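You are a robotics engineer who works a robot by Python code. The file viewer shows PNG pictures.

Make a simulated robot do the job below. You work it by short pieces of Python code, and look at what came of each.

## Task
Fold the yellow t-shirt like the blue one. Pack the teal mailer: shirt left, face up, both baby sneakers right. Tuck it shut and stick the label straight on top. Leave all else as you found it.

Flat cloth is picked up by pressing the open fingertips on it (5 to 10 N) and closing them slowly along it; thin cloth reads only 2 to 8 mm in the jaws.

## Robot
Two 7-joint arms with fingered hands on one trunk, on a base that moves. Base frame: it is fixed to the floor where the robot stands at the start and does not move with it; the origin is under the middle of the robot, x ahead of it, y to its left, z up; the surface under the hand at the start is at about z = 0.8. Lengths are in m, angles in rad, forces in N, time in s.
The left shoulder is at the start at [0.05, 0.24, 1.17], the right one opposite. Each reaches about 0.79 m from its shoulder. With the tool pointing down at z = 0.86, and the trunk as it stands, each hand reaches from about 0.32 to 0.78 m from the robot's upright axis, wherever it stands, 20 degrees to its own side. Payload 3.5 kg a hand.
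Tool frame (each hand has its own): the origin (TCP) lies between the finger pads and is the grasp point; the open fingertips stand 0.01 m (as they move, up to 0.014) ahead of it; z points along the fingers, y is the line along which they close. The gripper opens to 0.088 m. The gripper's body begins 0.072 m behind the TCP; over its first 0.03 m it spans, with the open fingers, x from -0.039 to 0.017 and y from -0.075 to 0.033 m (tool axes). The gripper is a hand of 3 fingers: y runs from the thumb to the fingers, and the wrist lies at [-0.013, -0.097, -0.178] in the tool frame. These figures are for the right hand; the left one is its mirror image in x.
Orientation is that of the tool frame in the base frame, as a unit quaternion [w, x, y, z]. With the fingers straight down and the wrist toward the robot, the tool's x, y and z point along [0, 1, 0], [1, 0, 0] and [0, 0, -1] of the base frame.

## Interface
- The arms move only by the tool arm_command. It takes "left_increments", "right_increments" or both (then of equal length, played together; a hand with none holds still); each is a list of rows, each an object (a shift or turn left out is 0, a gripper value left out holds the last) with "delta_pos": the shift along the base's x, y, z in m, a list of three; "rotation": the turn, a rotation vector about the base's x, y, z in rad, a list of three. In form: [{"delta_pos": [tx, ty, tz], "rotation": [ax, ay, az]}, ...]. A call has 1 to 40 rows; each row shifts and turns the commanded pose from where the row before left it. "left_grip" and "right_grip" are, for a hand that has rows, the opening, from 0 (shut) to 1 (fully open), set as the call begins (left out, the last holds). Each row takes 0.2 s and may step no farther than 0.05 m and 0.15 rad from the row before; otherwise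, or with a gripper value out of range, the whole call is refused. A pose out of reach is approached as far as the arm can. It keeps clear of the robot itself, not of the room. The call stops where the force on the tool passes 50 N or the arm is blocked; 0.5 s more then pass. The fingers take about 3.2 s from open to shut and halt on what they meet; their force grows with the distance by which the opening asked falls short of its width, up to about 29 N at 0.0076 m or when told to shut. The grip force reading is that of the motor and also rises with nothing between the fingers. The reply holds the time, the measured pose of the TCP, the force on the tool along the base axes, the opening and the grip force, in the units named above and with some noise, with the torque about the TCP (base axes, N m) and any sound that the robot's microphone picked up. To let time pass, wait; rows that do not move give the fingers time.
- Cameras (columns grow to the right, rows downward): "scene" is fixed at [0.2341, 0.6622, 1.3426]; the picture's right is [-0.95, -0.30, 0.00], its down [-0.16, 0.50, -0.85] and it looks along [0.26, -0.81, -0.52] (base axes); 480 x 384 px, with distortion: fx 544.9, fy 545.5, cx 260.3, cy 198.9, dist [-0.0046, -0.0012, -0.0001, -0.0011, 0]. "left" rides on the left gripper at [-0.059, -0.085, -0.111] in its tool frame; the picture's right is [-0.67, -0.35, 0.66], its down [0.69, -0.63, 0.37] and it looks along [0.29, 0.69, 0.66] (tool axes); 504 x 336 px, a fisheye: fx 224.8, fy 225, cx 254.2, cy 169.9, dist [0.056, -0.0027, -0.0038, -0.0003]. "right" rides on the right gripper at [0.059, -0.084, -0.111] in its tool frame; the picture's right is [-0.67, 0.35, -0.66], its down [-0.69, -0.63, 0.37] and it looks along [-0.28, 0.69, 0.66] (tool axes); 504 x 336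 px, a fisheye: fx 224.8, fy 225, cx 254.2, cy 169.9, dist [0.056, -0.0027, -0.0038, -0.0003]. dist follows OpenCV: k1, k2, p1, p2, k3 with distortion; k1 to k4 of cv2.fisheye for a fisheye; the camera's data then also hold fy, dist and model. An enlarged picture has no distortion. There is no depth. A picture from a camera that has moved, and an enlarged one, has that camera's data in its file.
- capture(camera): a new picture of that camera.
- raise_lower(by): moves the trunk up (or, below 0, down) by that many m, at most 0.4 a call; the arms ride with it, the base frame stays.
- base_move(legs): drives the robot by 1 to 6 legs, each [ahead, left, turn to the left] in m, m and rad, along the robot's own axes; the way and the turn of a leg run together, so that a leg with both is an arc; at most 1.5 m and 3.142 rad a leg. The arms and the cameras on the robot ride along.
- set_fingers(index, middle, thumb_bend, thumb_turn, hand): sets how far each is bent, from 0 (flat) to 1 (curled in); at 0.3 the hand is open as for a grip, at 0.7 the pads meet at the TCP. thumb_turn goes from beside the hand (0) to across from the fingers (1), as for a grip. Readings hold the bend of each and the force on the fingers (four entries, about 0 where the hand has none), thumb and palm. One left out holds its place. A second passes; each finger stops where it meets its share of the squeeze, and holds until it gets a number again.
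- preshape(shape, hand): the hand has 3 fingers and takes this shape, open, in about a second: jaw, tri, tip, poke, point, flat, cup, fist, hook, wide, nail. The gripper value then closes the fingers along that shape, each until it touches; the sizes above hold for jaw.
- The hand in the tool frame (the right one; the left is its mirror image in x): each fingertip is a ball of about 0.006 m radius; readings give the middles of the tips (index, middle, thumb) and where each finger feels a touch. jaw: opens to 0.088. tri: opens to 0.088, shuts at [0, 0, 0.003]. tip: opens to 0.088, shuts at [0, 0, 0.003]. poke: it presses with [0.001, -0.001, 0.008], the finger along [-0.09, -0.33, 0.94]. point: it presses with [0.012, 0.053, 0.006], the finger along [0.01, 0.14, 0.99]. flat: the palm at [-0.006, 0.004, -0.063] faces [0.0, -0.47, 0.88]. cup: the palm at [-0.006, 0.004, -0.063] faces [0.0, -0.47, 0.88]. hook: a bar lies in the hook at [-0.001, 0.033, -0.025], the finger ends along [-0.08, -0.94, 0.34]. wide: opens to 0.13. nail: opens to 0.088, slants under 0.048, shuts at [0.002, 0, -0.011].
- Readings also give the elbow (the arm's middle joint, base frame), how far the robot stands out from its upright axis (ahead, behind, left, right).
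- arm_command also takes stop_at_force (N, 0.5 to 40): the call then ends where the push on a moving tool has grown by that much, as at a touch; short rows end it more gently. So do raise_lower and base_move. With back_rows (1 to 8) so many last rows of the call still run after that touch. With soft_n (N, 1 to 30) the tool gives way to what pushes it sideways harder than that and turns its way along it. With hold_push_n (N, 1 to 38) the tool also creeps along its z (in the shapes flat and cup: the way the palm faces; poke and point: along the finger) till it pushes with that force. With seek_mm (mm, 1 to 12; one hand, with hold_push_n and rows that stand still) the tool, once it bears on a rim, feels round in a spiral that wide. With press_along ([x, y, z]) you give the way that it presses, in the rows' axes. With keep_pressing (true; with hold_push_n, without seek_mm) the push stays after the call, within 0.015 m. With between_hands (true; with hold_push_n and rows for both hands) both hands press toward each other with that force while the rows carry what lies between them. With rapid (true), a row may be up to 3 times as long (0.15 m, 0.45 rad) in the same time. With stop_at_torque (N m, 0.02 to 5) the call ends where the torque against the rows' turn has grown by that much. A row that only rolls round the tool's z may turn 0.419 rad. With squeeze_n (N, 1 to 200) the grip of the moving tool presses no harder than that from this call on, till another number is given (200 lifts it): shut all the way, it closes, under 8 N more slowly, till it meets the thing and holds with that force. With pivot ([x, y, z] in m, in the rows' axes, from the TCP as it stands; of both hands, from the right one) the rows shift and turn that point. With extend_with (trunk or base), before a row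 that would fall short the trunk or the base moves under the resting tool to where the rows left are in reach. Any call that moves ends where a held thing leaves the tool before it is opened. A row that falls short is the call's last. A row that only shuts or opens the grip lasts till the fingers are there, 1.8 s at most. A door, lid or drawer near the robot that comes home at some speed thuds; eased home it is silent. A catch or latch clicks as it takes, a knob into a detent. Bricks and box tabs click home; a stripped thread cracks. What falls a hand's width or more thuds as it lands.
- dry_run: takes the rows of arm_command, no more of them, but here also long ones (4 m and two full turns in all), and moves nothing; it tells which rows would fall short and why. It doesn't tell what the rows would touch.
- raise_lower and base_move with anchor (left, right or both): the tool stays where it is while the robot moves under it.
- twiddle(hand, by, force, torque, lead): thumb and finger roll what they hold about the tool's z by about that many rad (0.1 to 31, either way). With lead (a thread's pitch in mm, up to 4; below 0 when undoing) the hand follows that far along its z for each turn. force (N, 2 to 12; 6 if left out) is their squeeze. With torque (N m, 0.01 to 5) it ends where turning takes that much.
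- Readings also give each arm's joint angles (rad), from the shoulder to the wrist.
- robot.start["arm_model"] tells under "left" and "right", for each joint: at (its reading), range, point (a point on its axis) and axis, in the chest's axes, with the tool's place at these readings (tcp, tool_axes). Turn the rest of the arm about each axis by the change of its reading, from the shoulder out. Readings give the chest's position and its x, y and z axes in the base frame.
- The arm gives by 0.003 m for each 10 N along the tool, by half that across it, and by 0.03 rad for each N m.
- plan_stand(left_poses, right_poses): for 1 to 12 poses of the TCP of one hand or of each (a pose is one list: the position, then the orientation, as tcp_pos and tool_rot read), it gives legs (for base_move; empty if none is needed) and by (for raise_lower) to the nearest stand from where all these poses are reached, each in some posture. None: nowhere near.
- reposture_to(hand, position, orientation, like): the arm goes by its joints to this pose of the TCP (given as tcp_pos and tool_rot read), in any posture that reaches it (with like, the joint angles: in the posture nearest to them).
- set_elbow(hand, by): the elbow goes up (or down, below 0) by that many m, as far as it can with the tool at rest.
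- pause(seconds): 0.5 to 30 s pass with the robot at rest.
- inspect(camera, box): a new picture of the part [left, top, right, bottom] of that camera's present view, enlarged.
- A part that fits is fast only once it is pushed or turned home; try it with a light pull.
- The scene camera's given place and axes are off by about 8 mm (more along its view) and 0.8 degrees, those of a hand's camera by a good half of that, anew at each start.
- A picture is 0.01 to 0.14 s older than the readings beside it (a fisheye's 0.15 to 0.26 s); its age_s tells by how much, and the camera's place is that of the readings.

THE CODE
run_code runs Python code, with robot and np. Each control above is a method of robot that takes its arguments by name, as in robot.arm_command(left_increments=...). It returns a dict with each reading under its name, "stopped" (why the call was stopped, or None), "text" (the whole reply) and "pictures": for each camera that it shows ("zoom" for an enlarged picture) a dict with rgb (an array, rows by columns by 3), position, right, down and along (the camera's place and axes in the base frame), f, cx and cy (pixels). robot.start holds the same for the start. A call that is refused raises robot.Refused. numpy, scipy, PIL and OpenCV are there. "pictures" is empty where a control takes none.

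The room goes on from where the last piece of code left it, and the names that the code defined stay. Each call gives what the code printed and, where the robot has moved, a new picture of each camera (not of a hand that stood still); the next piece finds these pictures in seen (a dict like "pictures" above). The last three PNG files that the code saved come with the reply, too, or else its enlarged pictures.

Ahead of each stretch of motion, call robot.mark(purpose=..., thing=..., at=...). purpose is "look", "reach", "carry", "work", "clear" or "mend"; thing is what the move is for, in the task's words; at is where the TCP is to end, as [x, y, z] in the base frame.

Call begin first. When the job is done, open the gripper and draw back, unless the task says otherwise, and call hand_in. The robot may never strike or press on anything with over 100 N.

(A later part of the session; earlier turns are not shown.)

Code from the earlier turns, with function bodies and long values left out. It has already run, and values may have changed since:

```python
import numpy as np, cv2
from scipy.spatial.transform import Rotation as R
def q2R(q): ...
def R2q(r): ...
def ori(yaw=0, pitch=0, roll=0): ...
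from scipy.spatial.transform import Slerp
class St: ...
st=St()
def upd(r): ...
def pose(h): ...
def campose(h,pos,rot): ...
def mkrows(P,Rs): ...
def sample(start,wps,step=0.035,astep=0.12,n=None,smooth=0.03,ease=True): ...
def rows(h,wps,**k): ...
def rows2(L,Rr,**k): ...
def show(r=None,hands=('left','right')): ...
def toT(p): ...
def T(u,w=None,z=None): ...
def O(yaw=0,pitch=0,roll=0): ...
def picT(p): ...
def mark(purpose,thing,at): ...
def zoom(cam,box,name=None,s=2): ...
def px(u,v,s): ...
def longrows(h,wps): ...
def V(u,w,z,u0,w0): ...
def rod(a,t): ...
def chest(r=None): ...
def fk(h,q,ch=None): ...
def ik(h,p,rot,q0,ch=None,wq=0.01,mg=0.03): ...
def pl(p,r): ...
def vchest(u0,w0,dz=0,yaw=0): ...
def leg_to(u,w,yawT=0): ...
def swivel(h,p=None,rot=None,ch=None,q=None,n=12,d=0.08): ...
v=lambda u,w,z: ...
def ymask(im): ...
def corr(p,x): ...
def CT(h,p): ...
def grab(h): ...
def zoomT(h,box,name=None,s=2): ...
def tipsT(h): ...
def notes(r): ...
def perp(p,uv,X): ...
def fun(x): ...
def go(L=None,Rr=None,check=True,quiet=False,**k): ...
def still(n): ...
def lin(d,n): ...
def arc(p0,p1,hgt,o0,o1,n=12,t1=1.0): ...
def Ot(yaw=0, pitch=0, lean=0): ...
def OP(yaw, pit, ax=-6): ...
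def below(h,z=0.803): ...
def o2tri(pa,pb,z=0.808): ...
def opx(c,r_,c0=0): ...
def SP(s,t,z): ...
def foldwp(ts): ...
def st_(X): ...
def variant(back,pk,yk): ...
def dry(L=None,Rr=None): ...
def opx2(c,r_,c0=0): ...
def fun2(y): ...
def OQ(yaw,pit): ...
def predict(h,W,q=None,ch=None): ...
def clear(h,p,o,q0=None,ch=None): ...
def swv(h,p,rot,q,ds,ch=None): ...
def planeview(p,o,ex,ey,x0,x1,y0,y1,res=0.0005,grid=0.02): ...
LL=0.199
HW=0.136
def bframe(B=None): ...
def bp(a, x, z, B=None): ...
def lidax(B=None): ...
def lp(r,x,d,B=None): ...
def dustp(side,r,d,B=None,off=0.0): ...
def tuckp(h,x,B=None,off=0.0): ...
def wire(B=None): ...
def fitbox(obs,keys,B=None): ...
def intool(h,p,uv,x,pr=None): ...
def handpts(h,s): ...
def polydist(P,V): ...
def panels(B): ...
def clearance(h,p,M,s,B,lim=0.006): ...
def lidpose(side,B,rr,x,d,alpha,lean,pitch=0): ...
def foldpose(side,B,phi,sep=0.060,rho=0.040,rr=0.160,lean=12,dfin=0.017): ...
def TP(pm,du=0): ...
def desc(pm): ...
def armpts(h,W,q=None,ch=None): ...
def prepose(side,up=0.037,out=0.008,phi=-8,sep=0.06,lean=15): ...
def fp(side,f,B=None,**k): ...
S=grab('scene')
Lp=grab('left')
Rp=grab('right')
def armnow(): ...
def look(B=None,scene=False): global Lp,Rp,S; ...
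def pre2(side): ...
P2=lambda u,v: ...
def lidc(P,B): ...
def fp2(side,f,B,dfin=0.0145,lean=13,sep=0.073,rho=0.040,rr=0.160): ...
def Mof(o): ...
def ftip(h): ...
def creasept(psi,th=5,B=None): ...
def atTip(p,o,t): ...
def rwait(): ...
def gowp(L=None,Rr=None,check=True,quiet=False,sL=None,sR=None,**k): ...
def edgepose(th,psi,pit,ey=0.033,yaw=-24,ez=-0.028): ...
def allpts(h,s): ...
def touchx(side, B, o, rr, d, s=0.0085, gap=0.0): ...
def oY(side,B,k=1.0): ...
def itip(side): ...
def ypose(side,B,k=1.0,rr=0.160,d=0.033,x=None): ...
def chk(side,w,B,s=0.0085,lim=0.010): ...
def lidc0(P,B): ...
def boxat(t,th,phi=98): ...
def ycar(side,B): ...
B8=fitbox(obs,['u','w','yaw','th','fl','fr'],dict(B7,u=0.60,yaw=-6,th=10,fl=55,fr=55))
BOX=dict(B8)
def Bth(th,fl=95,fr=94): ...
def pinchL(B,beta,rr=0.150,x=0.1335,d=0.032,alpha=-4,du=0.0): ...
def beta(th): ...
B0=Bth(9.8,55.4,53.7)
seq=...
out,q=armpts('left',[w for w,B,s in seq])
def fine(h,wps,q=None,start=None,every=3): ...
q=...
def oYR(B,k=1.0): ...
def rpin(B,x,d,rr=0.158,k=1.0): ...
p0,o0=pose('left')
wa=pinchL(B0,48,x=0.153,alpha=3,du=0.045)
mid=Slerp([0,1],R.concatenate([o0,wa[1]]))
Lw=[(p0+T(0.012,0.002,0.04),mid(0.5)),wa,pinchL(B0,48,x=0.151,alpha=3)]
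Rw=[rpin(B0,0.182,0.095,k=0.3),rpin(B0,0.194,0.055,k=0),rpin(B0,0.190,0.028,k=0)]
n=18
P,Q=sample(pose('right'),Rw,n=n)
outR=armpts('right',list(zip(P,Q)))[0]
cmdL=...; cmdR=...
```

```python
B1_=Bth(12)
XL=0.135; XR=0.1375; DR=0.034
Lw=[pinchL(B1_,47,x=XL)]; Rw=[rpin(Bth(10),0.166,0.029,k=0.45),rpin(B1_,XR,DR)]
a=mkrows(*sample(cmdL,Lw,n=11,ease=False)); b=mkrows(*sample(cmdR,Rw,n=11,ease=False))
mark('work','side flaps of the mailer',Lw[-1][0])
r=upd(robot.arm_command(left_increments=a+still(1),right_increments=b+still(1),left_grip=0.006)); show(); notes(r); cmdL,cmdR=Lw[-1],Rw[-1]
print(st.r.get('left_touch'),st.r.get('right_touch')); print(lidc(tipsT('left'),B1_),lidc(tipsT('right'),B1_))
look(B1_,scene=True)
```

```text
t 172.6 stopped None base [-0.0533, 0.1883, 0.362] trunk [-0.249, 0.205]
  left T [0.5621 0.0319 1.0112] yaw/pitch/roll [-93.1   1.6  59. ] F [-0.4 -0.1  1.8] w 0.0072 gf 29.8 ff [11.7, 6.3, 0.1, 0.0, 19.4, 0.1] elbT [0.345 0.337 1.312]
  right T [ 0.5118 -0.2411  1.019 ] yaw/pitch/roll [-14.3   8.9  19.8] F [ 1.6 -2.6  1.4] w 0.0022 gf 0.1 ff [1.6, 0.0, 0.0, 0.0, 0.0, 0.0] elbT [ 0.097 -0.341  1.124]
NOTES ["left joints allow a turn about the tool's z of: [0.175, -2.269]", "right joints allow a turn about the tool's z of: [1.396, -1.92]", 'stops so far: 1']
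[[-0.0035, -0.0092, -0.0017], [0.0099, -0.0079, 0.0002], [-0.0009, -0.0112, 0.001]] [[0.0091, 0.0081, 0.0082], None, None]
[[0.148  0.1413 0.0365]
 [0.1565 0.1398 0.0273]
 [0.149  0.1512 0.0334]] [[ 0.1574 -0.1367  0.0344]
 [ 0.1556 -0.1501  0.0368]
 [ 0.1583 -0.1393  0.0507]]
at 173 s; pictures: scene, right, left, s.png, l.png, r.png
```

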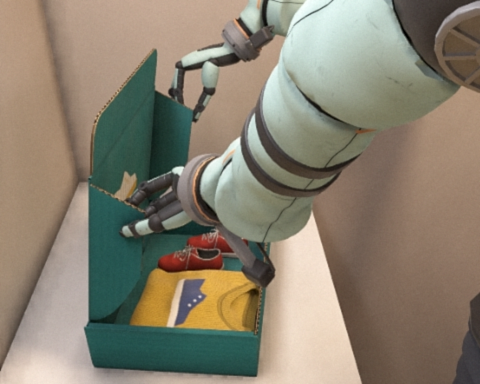

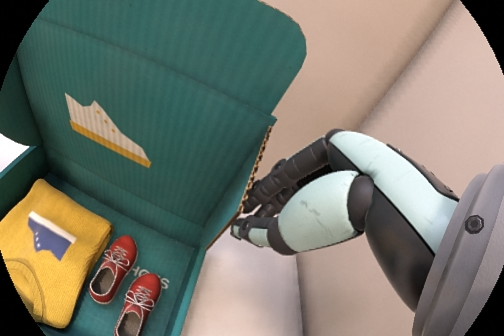

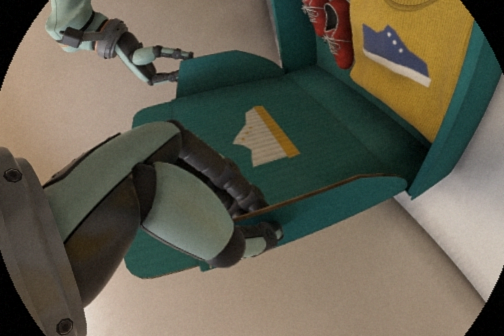

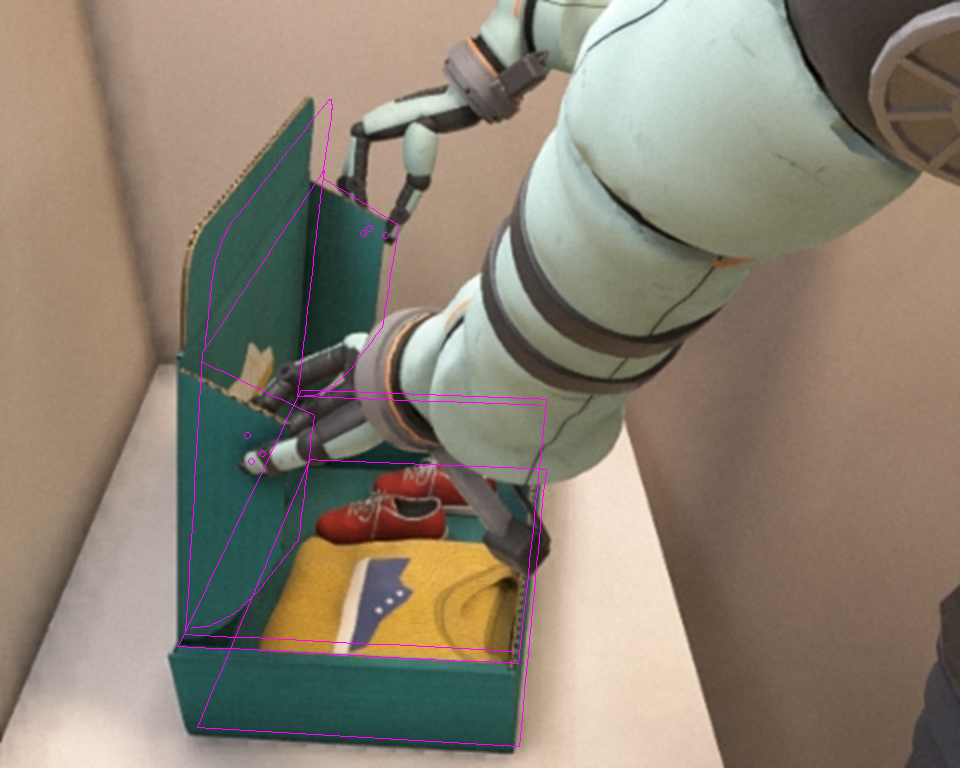

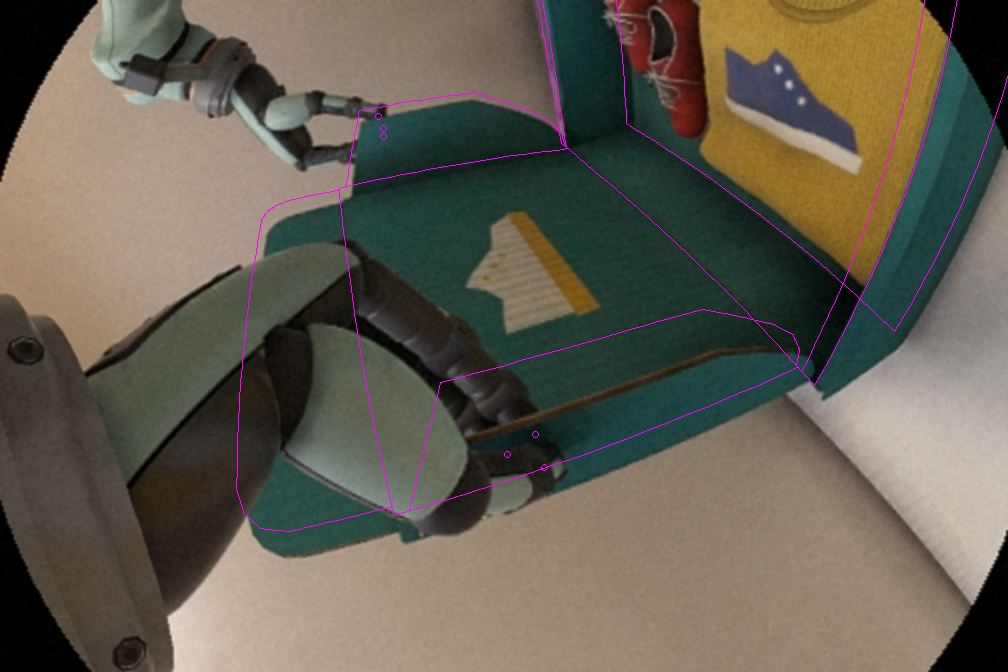

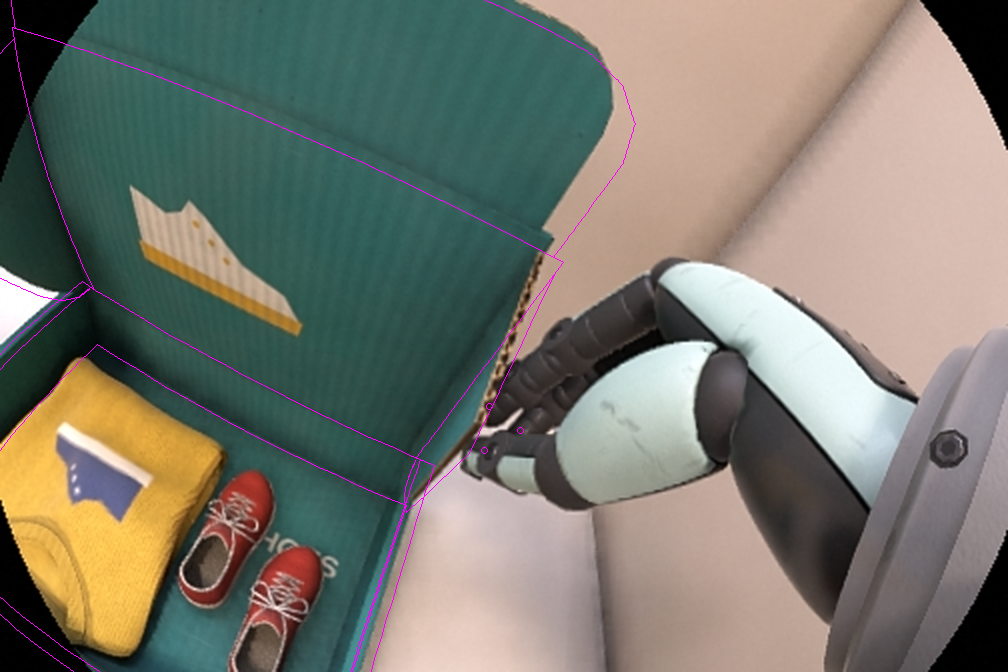

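```python
obs=[(S,P2(169,654),lambda b:bp(0,.149,0,b)),(S,P2(190,733),lambda b:bp(0,.149,-0.07,b)),(S,P2(515,670),lambda b:bp(0.204,.149,0,b)),(S,P2(513,753),lambda b:bp(0.204,.149,-0.07,b)),
(S,P2(180,355),lambda b:lp(LL,HW,0,b)),(S,P2(387,222),lambda b:dustp(-1,0.172,0.06,b)),
(Rp,P2(552,239),lambda b:lp(LL,-HW,0,b)),(Rp,P2(478,421),lambda b:dustp(-1,0.172,0.06,b)),(Rp,P2(410,504),lambda b:dustp(-1,0.085,0.06,b)),
(Lp,P2(718,353),lambda b:dustp(1,0.085,0.06,b)),(Lp,P2(405,541),lambda b:lp(LL,HW,0,b)),(Lp,P2(363,117),lambda b:dustp(-1,0.172,0.06,b)),(Lp,P2(475,100),lambda b:dustp(-1,0.085,0.06,b)),(Lp,P2(826,398),lambda b:bp(0,.149,0,b))]
B9=fitbox(obs,['u','w','yaw','th','fl','fr'],dict(B1_,fl=85,fr=88))
print(lidc(tipsT('left'),B9),lidc(tipsT('right'),B9))
look(B9,scene=True)
```

```text
{'u': 0.61, 'w': -0.1055, 'yaw': -7.8964, 'th': 10.3211, 'fl': 87.308, 'fr': 88.364, 'ps': 2} res mm [0.7 1.5 1.3 0.7 1.  0.8 0.8 1.9 1.3 1.2 1.  3.9 1.3 2.7]
[[0.1473 0.135  0.0436]
 [0.1561 0.1335 0.0347]
 [0.1485 0.1449 0.0406]] [[ 0.1568 -0.143   0.0422]
 [ 0.155  -0.1564  0.0445]
 [ 0.1573 -0.1456  0.0585]]
at 173 s; pictures: s.png, l.png, r.png
```

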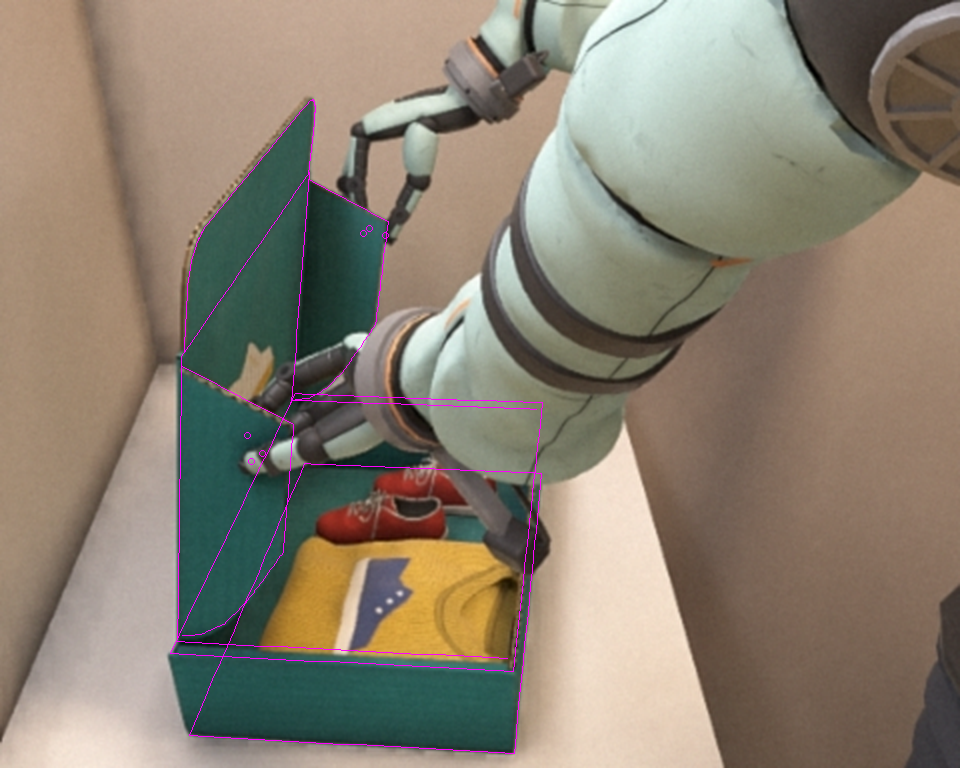

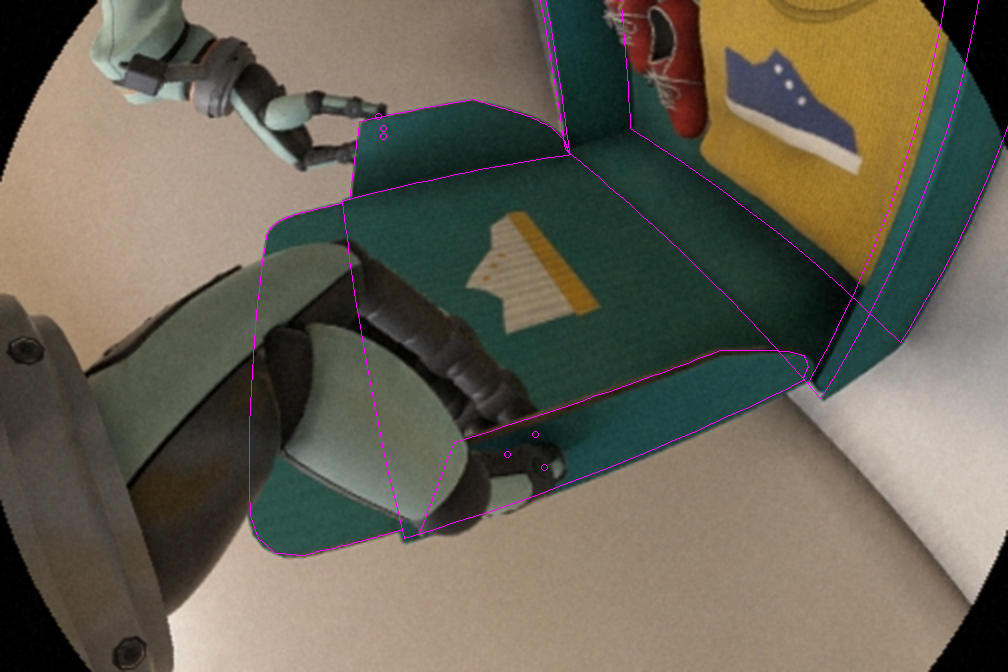

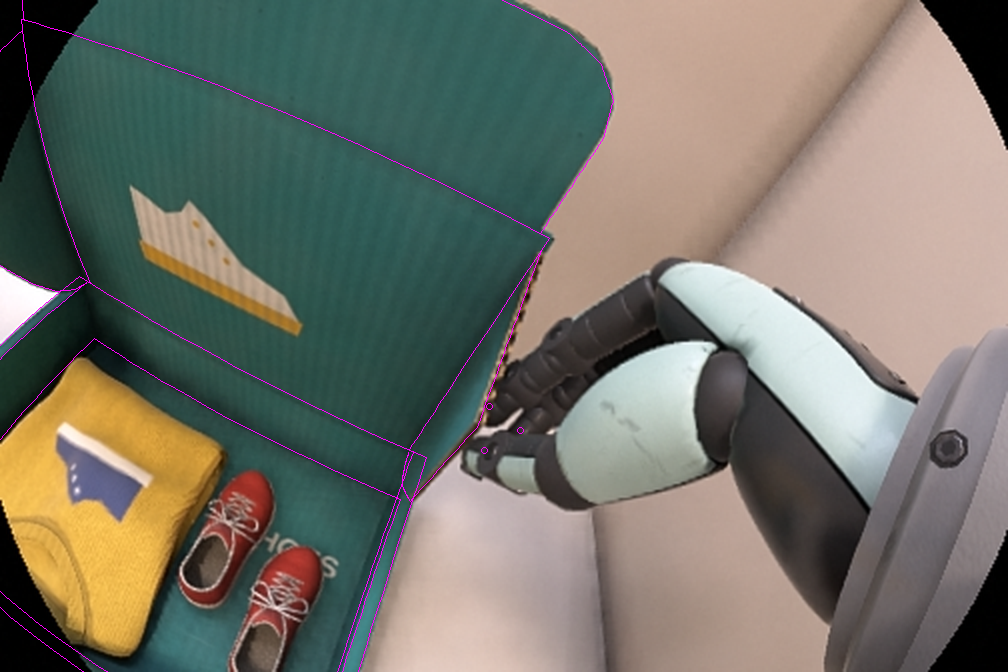

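```python
BOX=dict(B9)
def lidframe(B):
    o,er,ew,ed=lidax(B); return o,np.array([er,ew,ed]).T
def rel(w,B):
    o,F=lidframe(B); return F.T@(toT(w[0])-o),F.T@Mof(w[1])
def unrel(pm,B):
    o,F=lidframe(B); return TP((o+F@pm[0],F@pm[1]))
pLr,MLr=rel(cmdL,B9); print(pLr,np.linalg.det(lidframe(B9)[1]))
pin_tool=np.array([0.001,-0.0095,0.0])
pinc=pLr+MLr@pin_tool; print('pinch point',pinc)
def carryL(th,dx=0.0042,dalpha=5.0):
    B=dict(BOX,th=th); o,er,ew,ed=lidax(B)
    w=unrel((pLr,MLr),B); M=Mof(w[1]); c=toT(w[0])+M@pin_tool-dx*ew
    # turn with the flap about the crease direction (er), and less with the lid about the hinge (ew)
    M=R.from_rotvec(np.radians(dalpha)*er).as_matrix()@M
    M=R.from_rotvec(np.radians(0.3*(th-BOX['th']))*ew).as_matrix()@M
    return TP((c-M@pin_tool,M))
for th in (10.32,20,30,48):
    w=carryL(th); print(th,np.round(toT(w[0]),3),np.round(rel(w,dict(BOX,th=th))[1][:,1:].T,2).tolist())
print(np.round(MLr[:,1:].T,2))
```

```text
[0.14951352 0.12867529 0.03921157] 1.0
pinch point [0.15024317 0.13819987 0.0392049 ]
10.32 [0.563 0.027 1.011] [[0.0, -0.99, -0.16], [-0.66, 0.12, -0.74]]
20 [0.541 0.03  0.998] [[-0.01, -0.99, -0.16], [-0.7, 0.12, -0.71]]
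30 [0.52  0.033 0.981] [[-0.01, -0.99, -0.15], [-0.73, 0.12, -0.67]]
48 [0.492 0.037 0.942] [[-0.03, -0.99, -0.15], [-0.79, 0.12, -0.6]]
[[ 0.   -1.   -0.07]
 [-0.66  0.05 -0.75]]
at 173 s; pictures: none, as the robot has not moved
```

```python
def carryR(th,d=0.037,x=0.1388): return rpin(dict(BOX,th=th),x,d,rr=0.157)
WL=[carryL(11.5),carryL(16),carryL(22),carryL(29)]; WR=[carryR(11.5,0.041),carryR(16,0.039),carryR(22),carryR(29)]
mark('work','lid of the mailer',WL[-1][0])
r=gowp(WL,WR,sL=cmdL,sR=cmdR); cmdL,cmdR=WL[-1],WR[-1]
Bn=dict(BOX,th=29,fl=93,fr=93)
print(st.r.get('left_touch'),st.r.get('right_touch')); print(lidc(tipsT('left'),Bn),lidc(tipsT('right'),Bn))
look(Bn,scene=True)
```

```text
t 173.9 stopped None base [-0.0533, 0.1882, 0.362] trunk [-0.249, 0.205]
  left T [0.521  0.0329 0.9846] yaw/pitch/roll [-78.2  12.2  71.7] F [-0.3 -0.8  5.7] w 0.0 gf 29.0 ff [14.5, 8.4, 0.1, 0.0, 24.4, 0.0] elbT [0.367 0.343 1.245]
  right T [ 0.4731 -0.2317  0.9902] yaw/pitch/roll [-13.7  11.5  19.4] F [ 1.9 -2.3  0.3] w 0.0055 gf 0.0 ff [1.9, 0.1, 0.1, 0.0, 0.0, 0.0] elbT [ 0.055 -0.338  1.095]
NOTES ["left joints allow a turn about the tool's z of: [0.349, -1.92]", "right joints allow a turn about the tool's z of: [1.222, -2.094]", 'stops so far: 1']
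[[-0.0044, -0.0106, 0.0007], [0.0085, -0.0105, 0.0006], [-0.0008, -0.0119, 0.0005]] [[0.009, 0.0085, 0.0079], None, None]
[[0.1495 0.1318 0.0435]
 [0.1566 0.132  0.0325]
 [0.1501 0.1425 0.0402]] [[ 0.1573 -0.1392  0.0387]
 [ 0.1554 -0.1525  0.0409]
 [ 0.163  -0.1417  0.0547]]
at 174 s; pictures: scene, right, left, s.png, l.png, r.png
```

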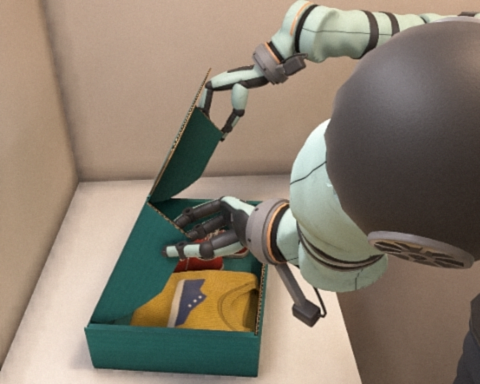

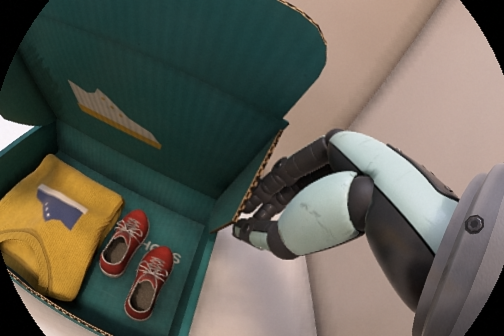

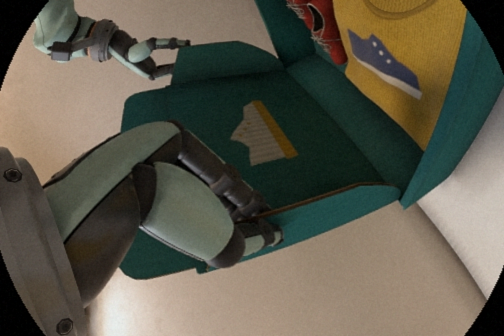

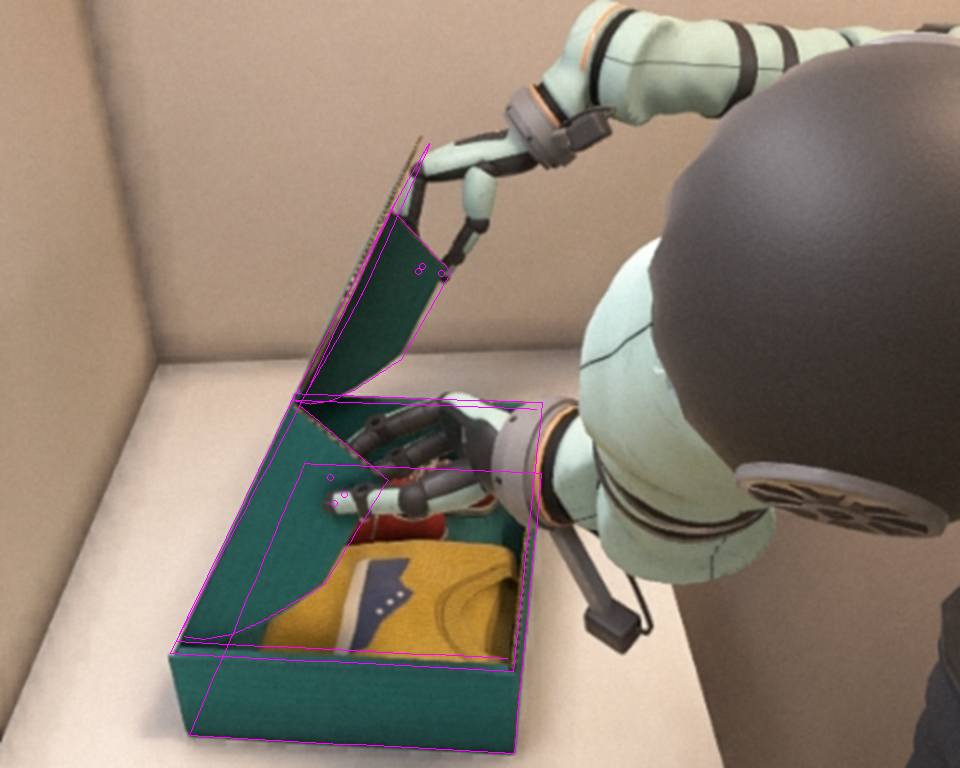

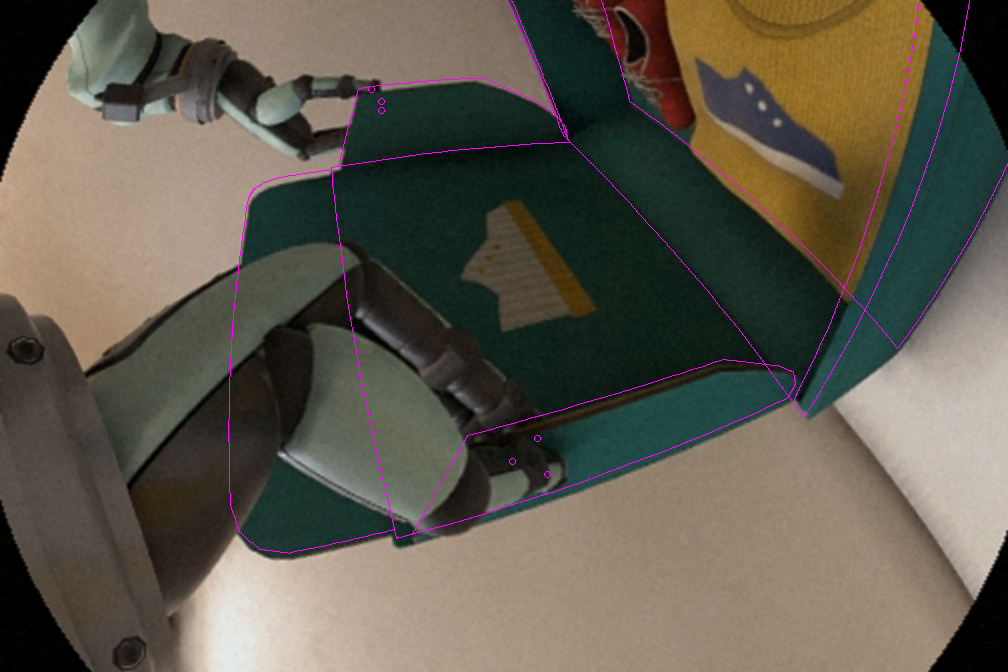

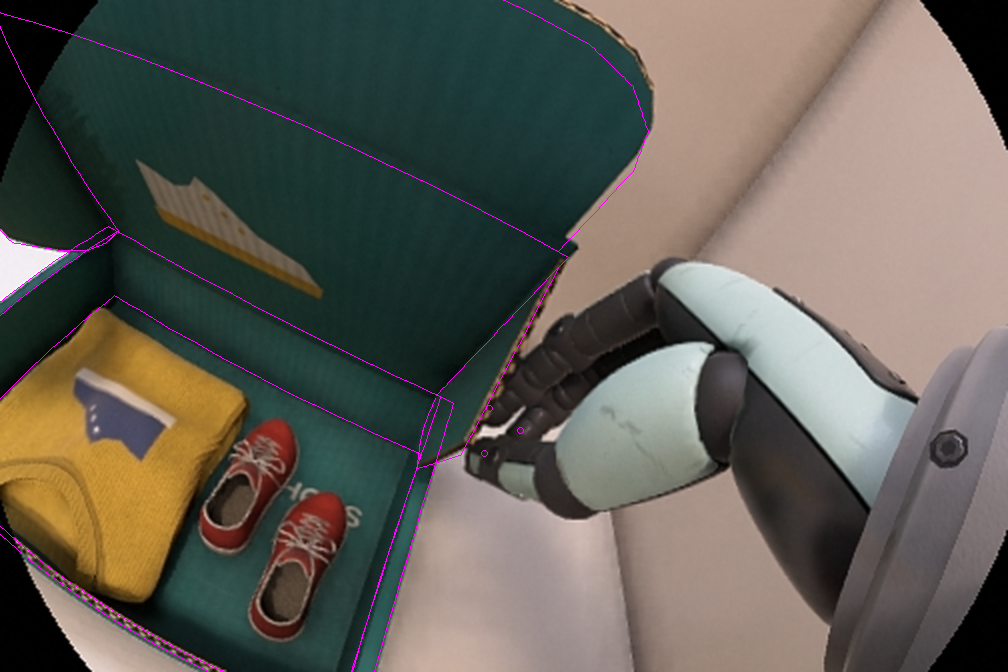

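```python
ths=(35,41,47,53)
WL=[carryL(t) for t in ths]; WR=[carryR(t,0.036) for t in ths]
print(armpts('right',WR)[0][:,[1,3,4]].min(0)); print(armpts('left',WL)[0])
print(chk(1,WL[-1],dict(BOX,th=53,fl=93,fr=93),0.0075),chk(-1,WR[-1],dict(BOX,th=53,fl=93,fr=93)))
mark('work','lid of the mailer',WL[-1][0])
r=gowp(WL,WR,sL=cmdL,sR=cmdR); cmdL,cmdR=WL[-1],WR[-1]
Bn=dict(BOX,th=52,fl=92,fr=92)
print(st.r.get('left_touch'),st.r.get('right_touch')); print(lidc(tipsT('left'),Bn),lidc(tipsT('right'),Bn)); armnow()
look(Bn,scene=True)
```

```text
[-0.337 -0.33  -0.259]
[[ 0.369  0.336  1.223  0.265  0.135  1.722  0.302 -1.408  0.002  0.   ]
 [ 0.369  0.333  1.199  0.264  0.137  1.711  0.264 -1.533  0.002  0.   ]
 [ 0.368  0.33   1.174  0.262  0.138  1.681  0.22  -1.64   0.002  0.   ]
 [ 0.364  0.326  1.149  0.26   0.139  1.63   0.171 -1.73   0.002  0.   ]]
['indextip/dustL 9', 'middletip/dustL 9', 'thumbtip/dustL -6', 'thumb/dustL -1'] ['indextip/dustR -3', 'index/lid 5', 'index/dustR -1', 'thumbtip/dustR -0', 'thumb/dustR 5']
t 175.2 stopped None base [-0.0533, 0.1882, 0.362] trunk [-0.249, 0.205]
  left T [0.4845 0.0378 0.9322] yaw/pitch/roll [-10.2  80.8  84.4] F [-0.4 -1.9  6. ] w 0.0 gf 29.0 ff [14.3, 10.2, 0.1, 0.0, 24.9, 0.1] elbT [0.367 0.342 1.136]
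  right T [ 0.4345 -0.2258  0.9355] yaw/pitch/roll [-12.5  15.4  19.5] F [ 0.1 -1.3  1.4] w 0.005 gf 0.0 ff [2.4, 0.0, 0.0, 0.0, 0.0, 0.1] elbT [ 0.003 -0.315  1.044]
NOTES ["left joints allow a turn about the tool's z of: [0.698, -1.396]", "right joints allow a turn about the tool's z of: [1.222, -0.349]", 'stops so far: 1']
[[-0.0041, -0.0108, -0.0002], [0.0098, -0.0098, 0.0006], [-0.0009, -0.0123, -0.0001]] [[0.0091, 0.0084, 0.0078], None, None]
[[0.1499 0.1317 0.0454]
 [0.1573 0.1337 0.0346]
 [0.1501 0.1412 0.0432]] [[ 0.1554 -0.1388  0.0406]
 [ 0.1562 -0.152   0.0435]
 [ 0.1679 -0.1412  0.054 ]]
left q [ 1.639  0.089 -2.04   1.642  0.113 -1.712  1.365] elbow/fore/wrist [0.365 0.339 1.137] [0.365 0.269 1.071] [0.306 0.138 0.94 ]
right q [-0.295  1.086  0.304  2.169  1.066 -0.925  1.059] elbow/fore/wrist [ 0.002 -0.318  1.043] [ 0.098 -0.315  1.043] [ 0.282 -0.256  1.07 ]
at 175 s; pictures: scene, right, left, s.png, l.png, r.png
```

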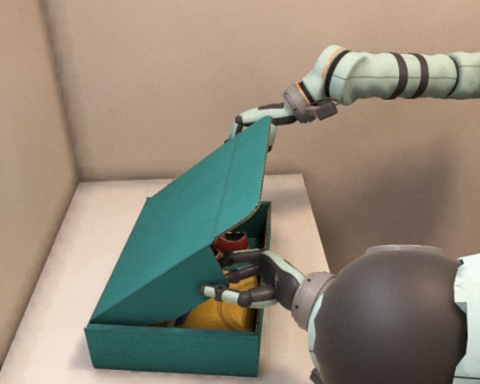

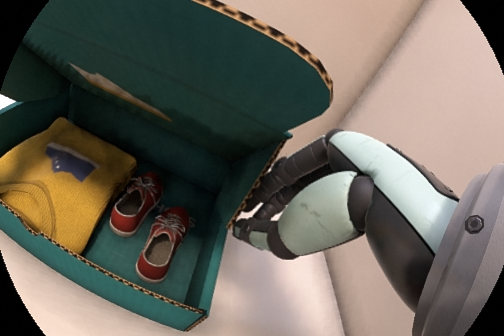

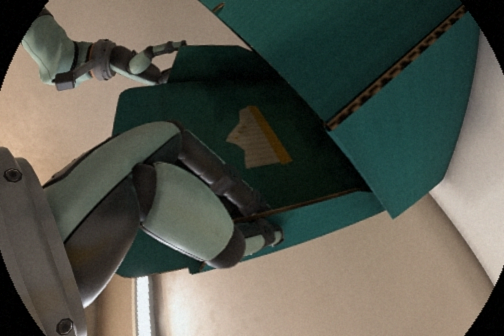

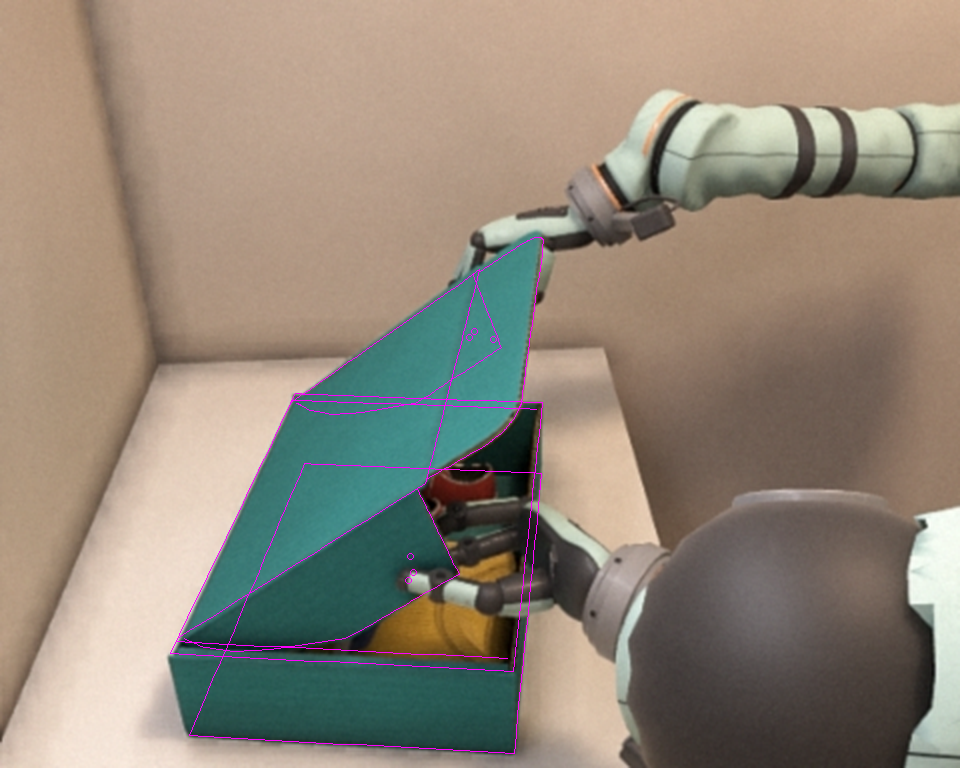

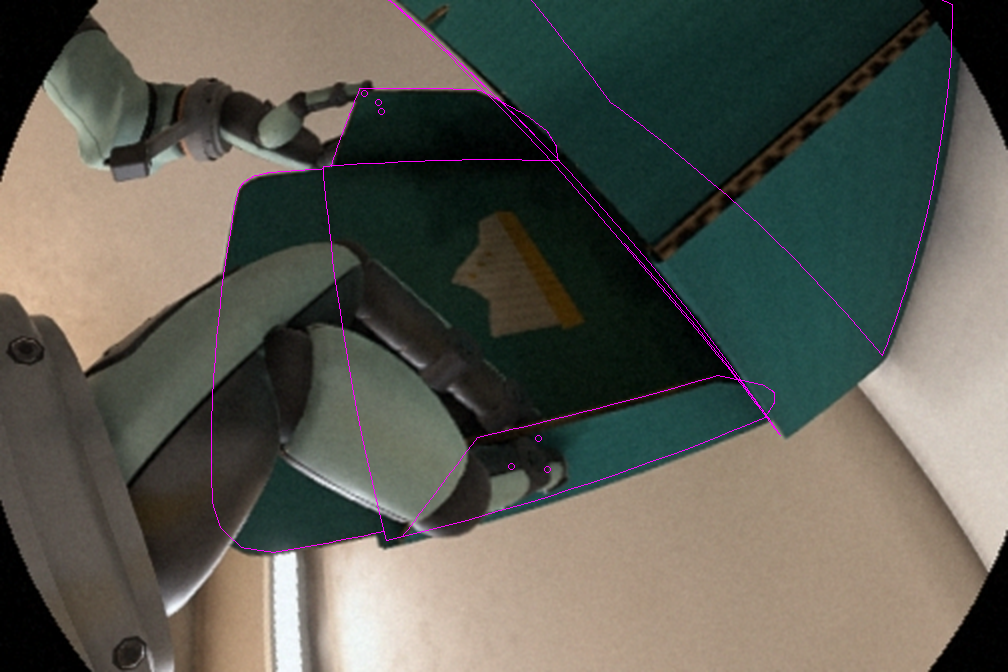

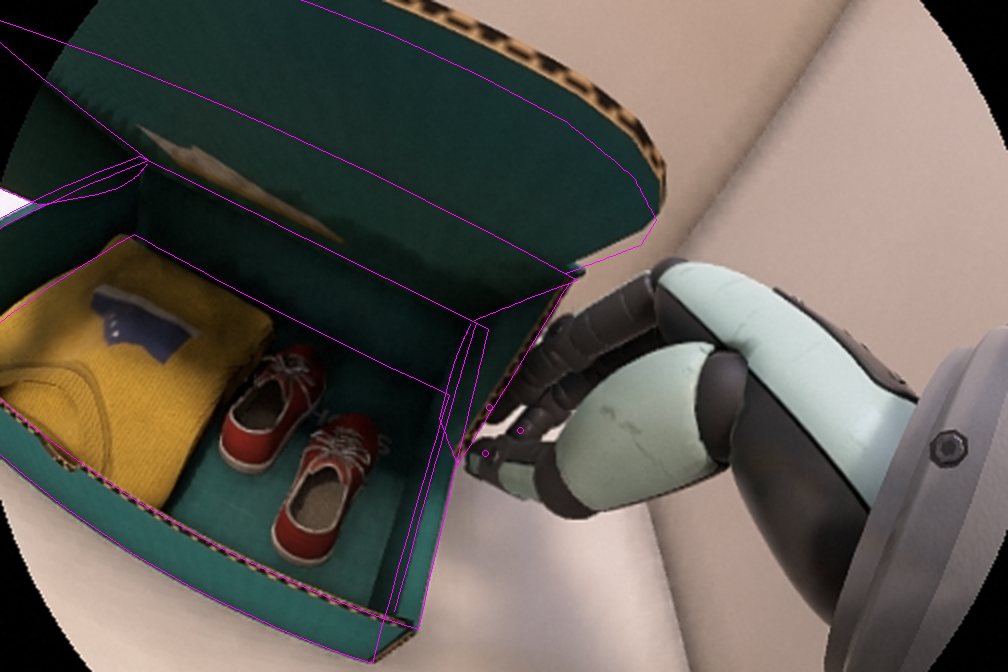

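```python
def support(h,o,n,s,parts=None):
    # lowest extent of the hand along -n (n: the surface's outward normal); returns the touching point relative to the TCP
    P,names=allpts(h,s); W=P[:,:3]@Mof(o).T; c=W@n-P[:,3]
    if parts: c=np.where([nm in parts for nm in names],c,1)
    i=int(c.argmin()); return W[i]-P[i,3]*n,names[i]
def onlid(h,B,o,rr,x,s=0.0085,gap=0.0,parts=('indextip','middletip','thumbtip')):
    ed=lidax(B)[3]; t,nm=support(h,o,-ed,s,parts); return (T(lp(rr,x,-0.0025-gap,B)-t),o)
def carryL2(th):
    w=carryL(th); ew=lidax(BOX)[2]; M=Mof(w[1]); c=toT(w[0])+M@pin_tool
    M=R.from_rotvec(np.radians(0.45*max(th-53,0))*ew).as_matrix()@M; return TP((c-M@pin_tool,M))
Bn=dict(BOX,th=51,fl=92,fr=92); B60=dict(Bn,th=59)
oT=Ot(42,0,-3)
p1,o1=cmdR; midR=Slerp([0,1],R.concatenate([o1,oT]))
wt=onlid('right',B60,oT,0.150,-0.055,gap=0.001)
Rw=[(p1+T(-0.002,-0.016,0.012),o1),(p1+T(0.008,-0.016,0.06),midR(0.25)),(wt[0]+T(0,-0.02,0.04),midR(0.8)),wt]
Lw=[carryL2(t) for t in (56,58.5,60)]
n=14
PL,QL=sample(cmdL,Lw,n=8,ease=False); PL+= [PL[-1]]*(n-8); QL+=[QL[-1]]*(n-8)
P,Q=sample(cmdR,Rw,n=n,smooth=0.015)
for i,(p,o) in enumerate(zip(P,Q)): print(np.round(toT(p),3),chk(-1,(p,o),dict(Bn,th=min(51+i,59))))
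print(armpts('right',list(zip(P,Q)))[0][:,[1,3,4]].min(0)); print(chk(1,Lw[-1],B60,0.0075),armpts('left',Lw)[0])
print(robot.dry_run(left_increments=mkrows(PL,QL),right_increments=mkrows(P,Q))['text'][:100])
```

```text
[ 0.435 -0.226  0.936] ['indextip/dustR -3', 'index/lid 7', 'index/dustR -1', 'thumbtip/dustR -1', 'thumb/dustR 5']
[ 0.434 -0.236  0.944] ['indextip/dustR 6', 'index/dustR 9', 'thumbtip/dustR 9']
[ 0.436 -0.242  0.96 ] []
[ 0.439 -0.242  0.975] ['indextip/lid 9', 'indextip/dustR 9']
[ 0.443 -0.241  0.99 ] []
[ 0.448 -0.233  0.996] []
[ 0.454 -0.221  0.996] []
[ 0.461 -0.208  0.997] []
[ 0.467 -0.196  0.997] []
[ 0.473 -0.183  0.998] []
[ 0.48  -0.171  0.998] []
[ 0.485 -0.159  0.997] []
[ 0.487 -0.15   0.984] []
[ 0.487 -0.142  0.968] ['thumbtip/lid 10']
[ 0.487 -0.137  0.959] ['indextip/lid 6', 'thumbtip/lid 2']
[-0.348 -0.346 -0.29 ]
['middletip/dustL 9', 'thumbtip/dustL -6', 'thumb/dustL -2'] [[ 0.363  0.338  1.128  0.269  0.139  1.606  0.085 -1.709  0.001  0.   ]
 [ 0.361  0.336  1.121  0.269  0.14   1.587  0.072 -1.722  0.001  0.   ]
 [ 0.36   0.336  1.116  0.268  0.14   1.575  0.064 -1.729  0.     0.   ]]
every row is in reach
left fingertips at the last pose, as now bent (base frame): [[0.43, 0.214, 0.9
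at 175 s; pictures: scene
```

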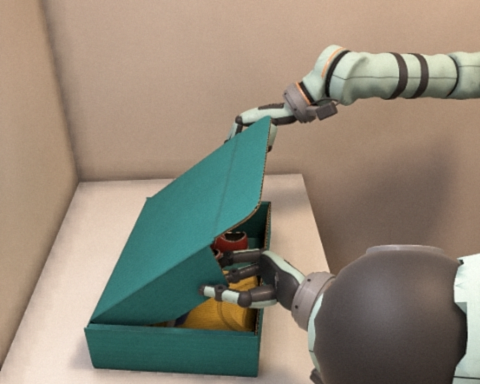

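```python
mark('work','lid of the mailer',wt[0])
r=upd(robot.arm_command(left_increments=mkrows(PL,QL),right_increments=mkrows(P,Q))); show(); notes(r); cmdL,cmdR=Lw[-1],wt
print(st.r.get('left_touch'),st.r.get('right_touch')); print(lidc(tipsT('left'),B60),lidc(tipsT('right'),B60)); armnow()
look(B60,scene=True)
```

```text
t 179.1 stopped None base [-0.0533, 0.1882, 0.362] trunk [-0.249, 0.205]
  left T [0.478  0.0386 0.9131] yaw/pitch/roll [ 4.6 96.2 84.1] F [-2.7 -3.1  6.2] w 0.0 gf 29.0 ff [13.7, 11.6, 0.0, 0.0, 25.0, 0.1] elbT [0.362 0.341 1.115]
  right T [ 0.487  -0.1376  0.959 ] yaw/pitch/roll [42.1 -0.   3.2] F [ 0.3 -0.1  1.7] w 0.0042 gf 0.1 ff [0.0, 0.1, 0.1, 0.0, 0.5, 0.0] elbT [ 0.163 -0.326  1.115]
NOTES ["left joints allow a turn about the tool's z of: [0.698, -1.396]", "right joints allow a turn about the tool's z of: [1.92, -1.396]", 'stops so far: 1']
[[-0.0044, -0.0107, 0.0006], [0.0101, -0.0103, 0.0017], [-0.0003, -0.0145, 0.0006]] [None, None, [0.0034, -0.0111, 0.0108]]
[[0.1499 0.1316 0.0465]
 [0.1562 0.1336 0.0351]
 [0.1493 0.1418 0.0439]] [[ 0.1428 -0.0391 -0.0127]
 [ 0.1339 -0.0486 -0.0174]
 [ 0.1498 -0.0543 -0.0109]]
left q [ 1.574  0.059 -2.068  1.593  0.059 -1.742  1.377] elbow/fore/wrist [0.361 0.338 1.115] [0.36  0.27  1.047] [0.3   0.14  0.915]
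right q [ 0.506  1.342 -0.326  1.845  1.96  -1.246  0.068] elbow/fore/wrist [ 0.163 -0.329  1.113] [ 0.257 -0.311  1.118] [ 0.428 -0.221  1.138]
at 179 s; pictures: scene, right, left, s.png, l.png, r.png
```

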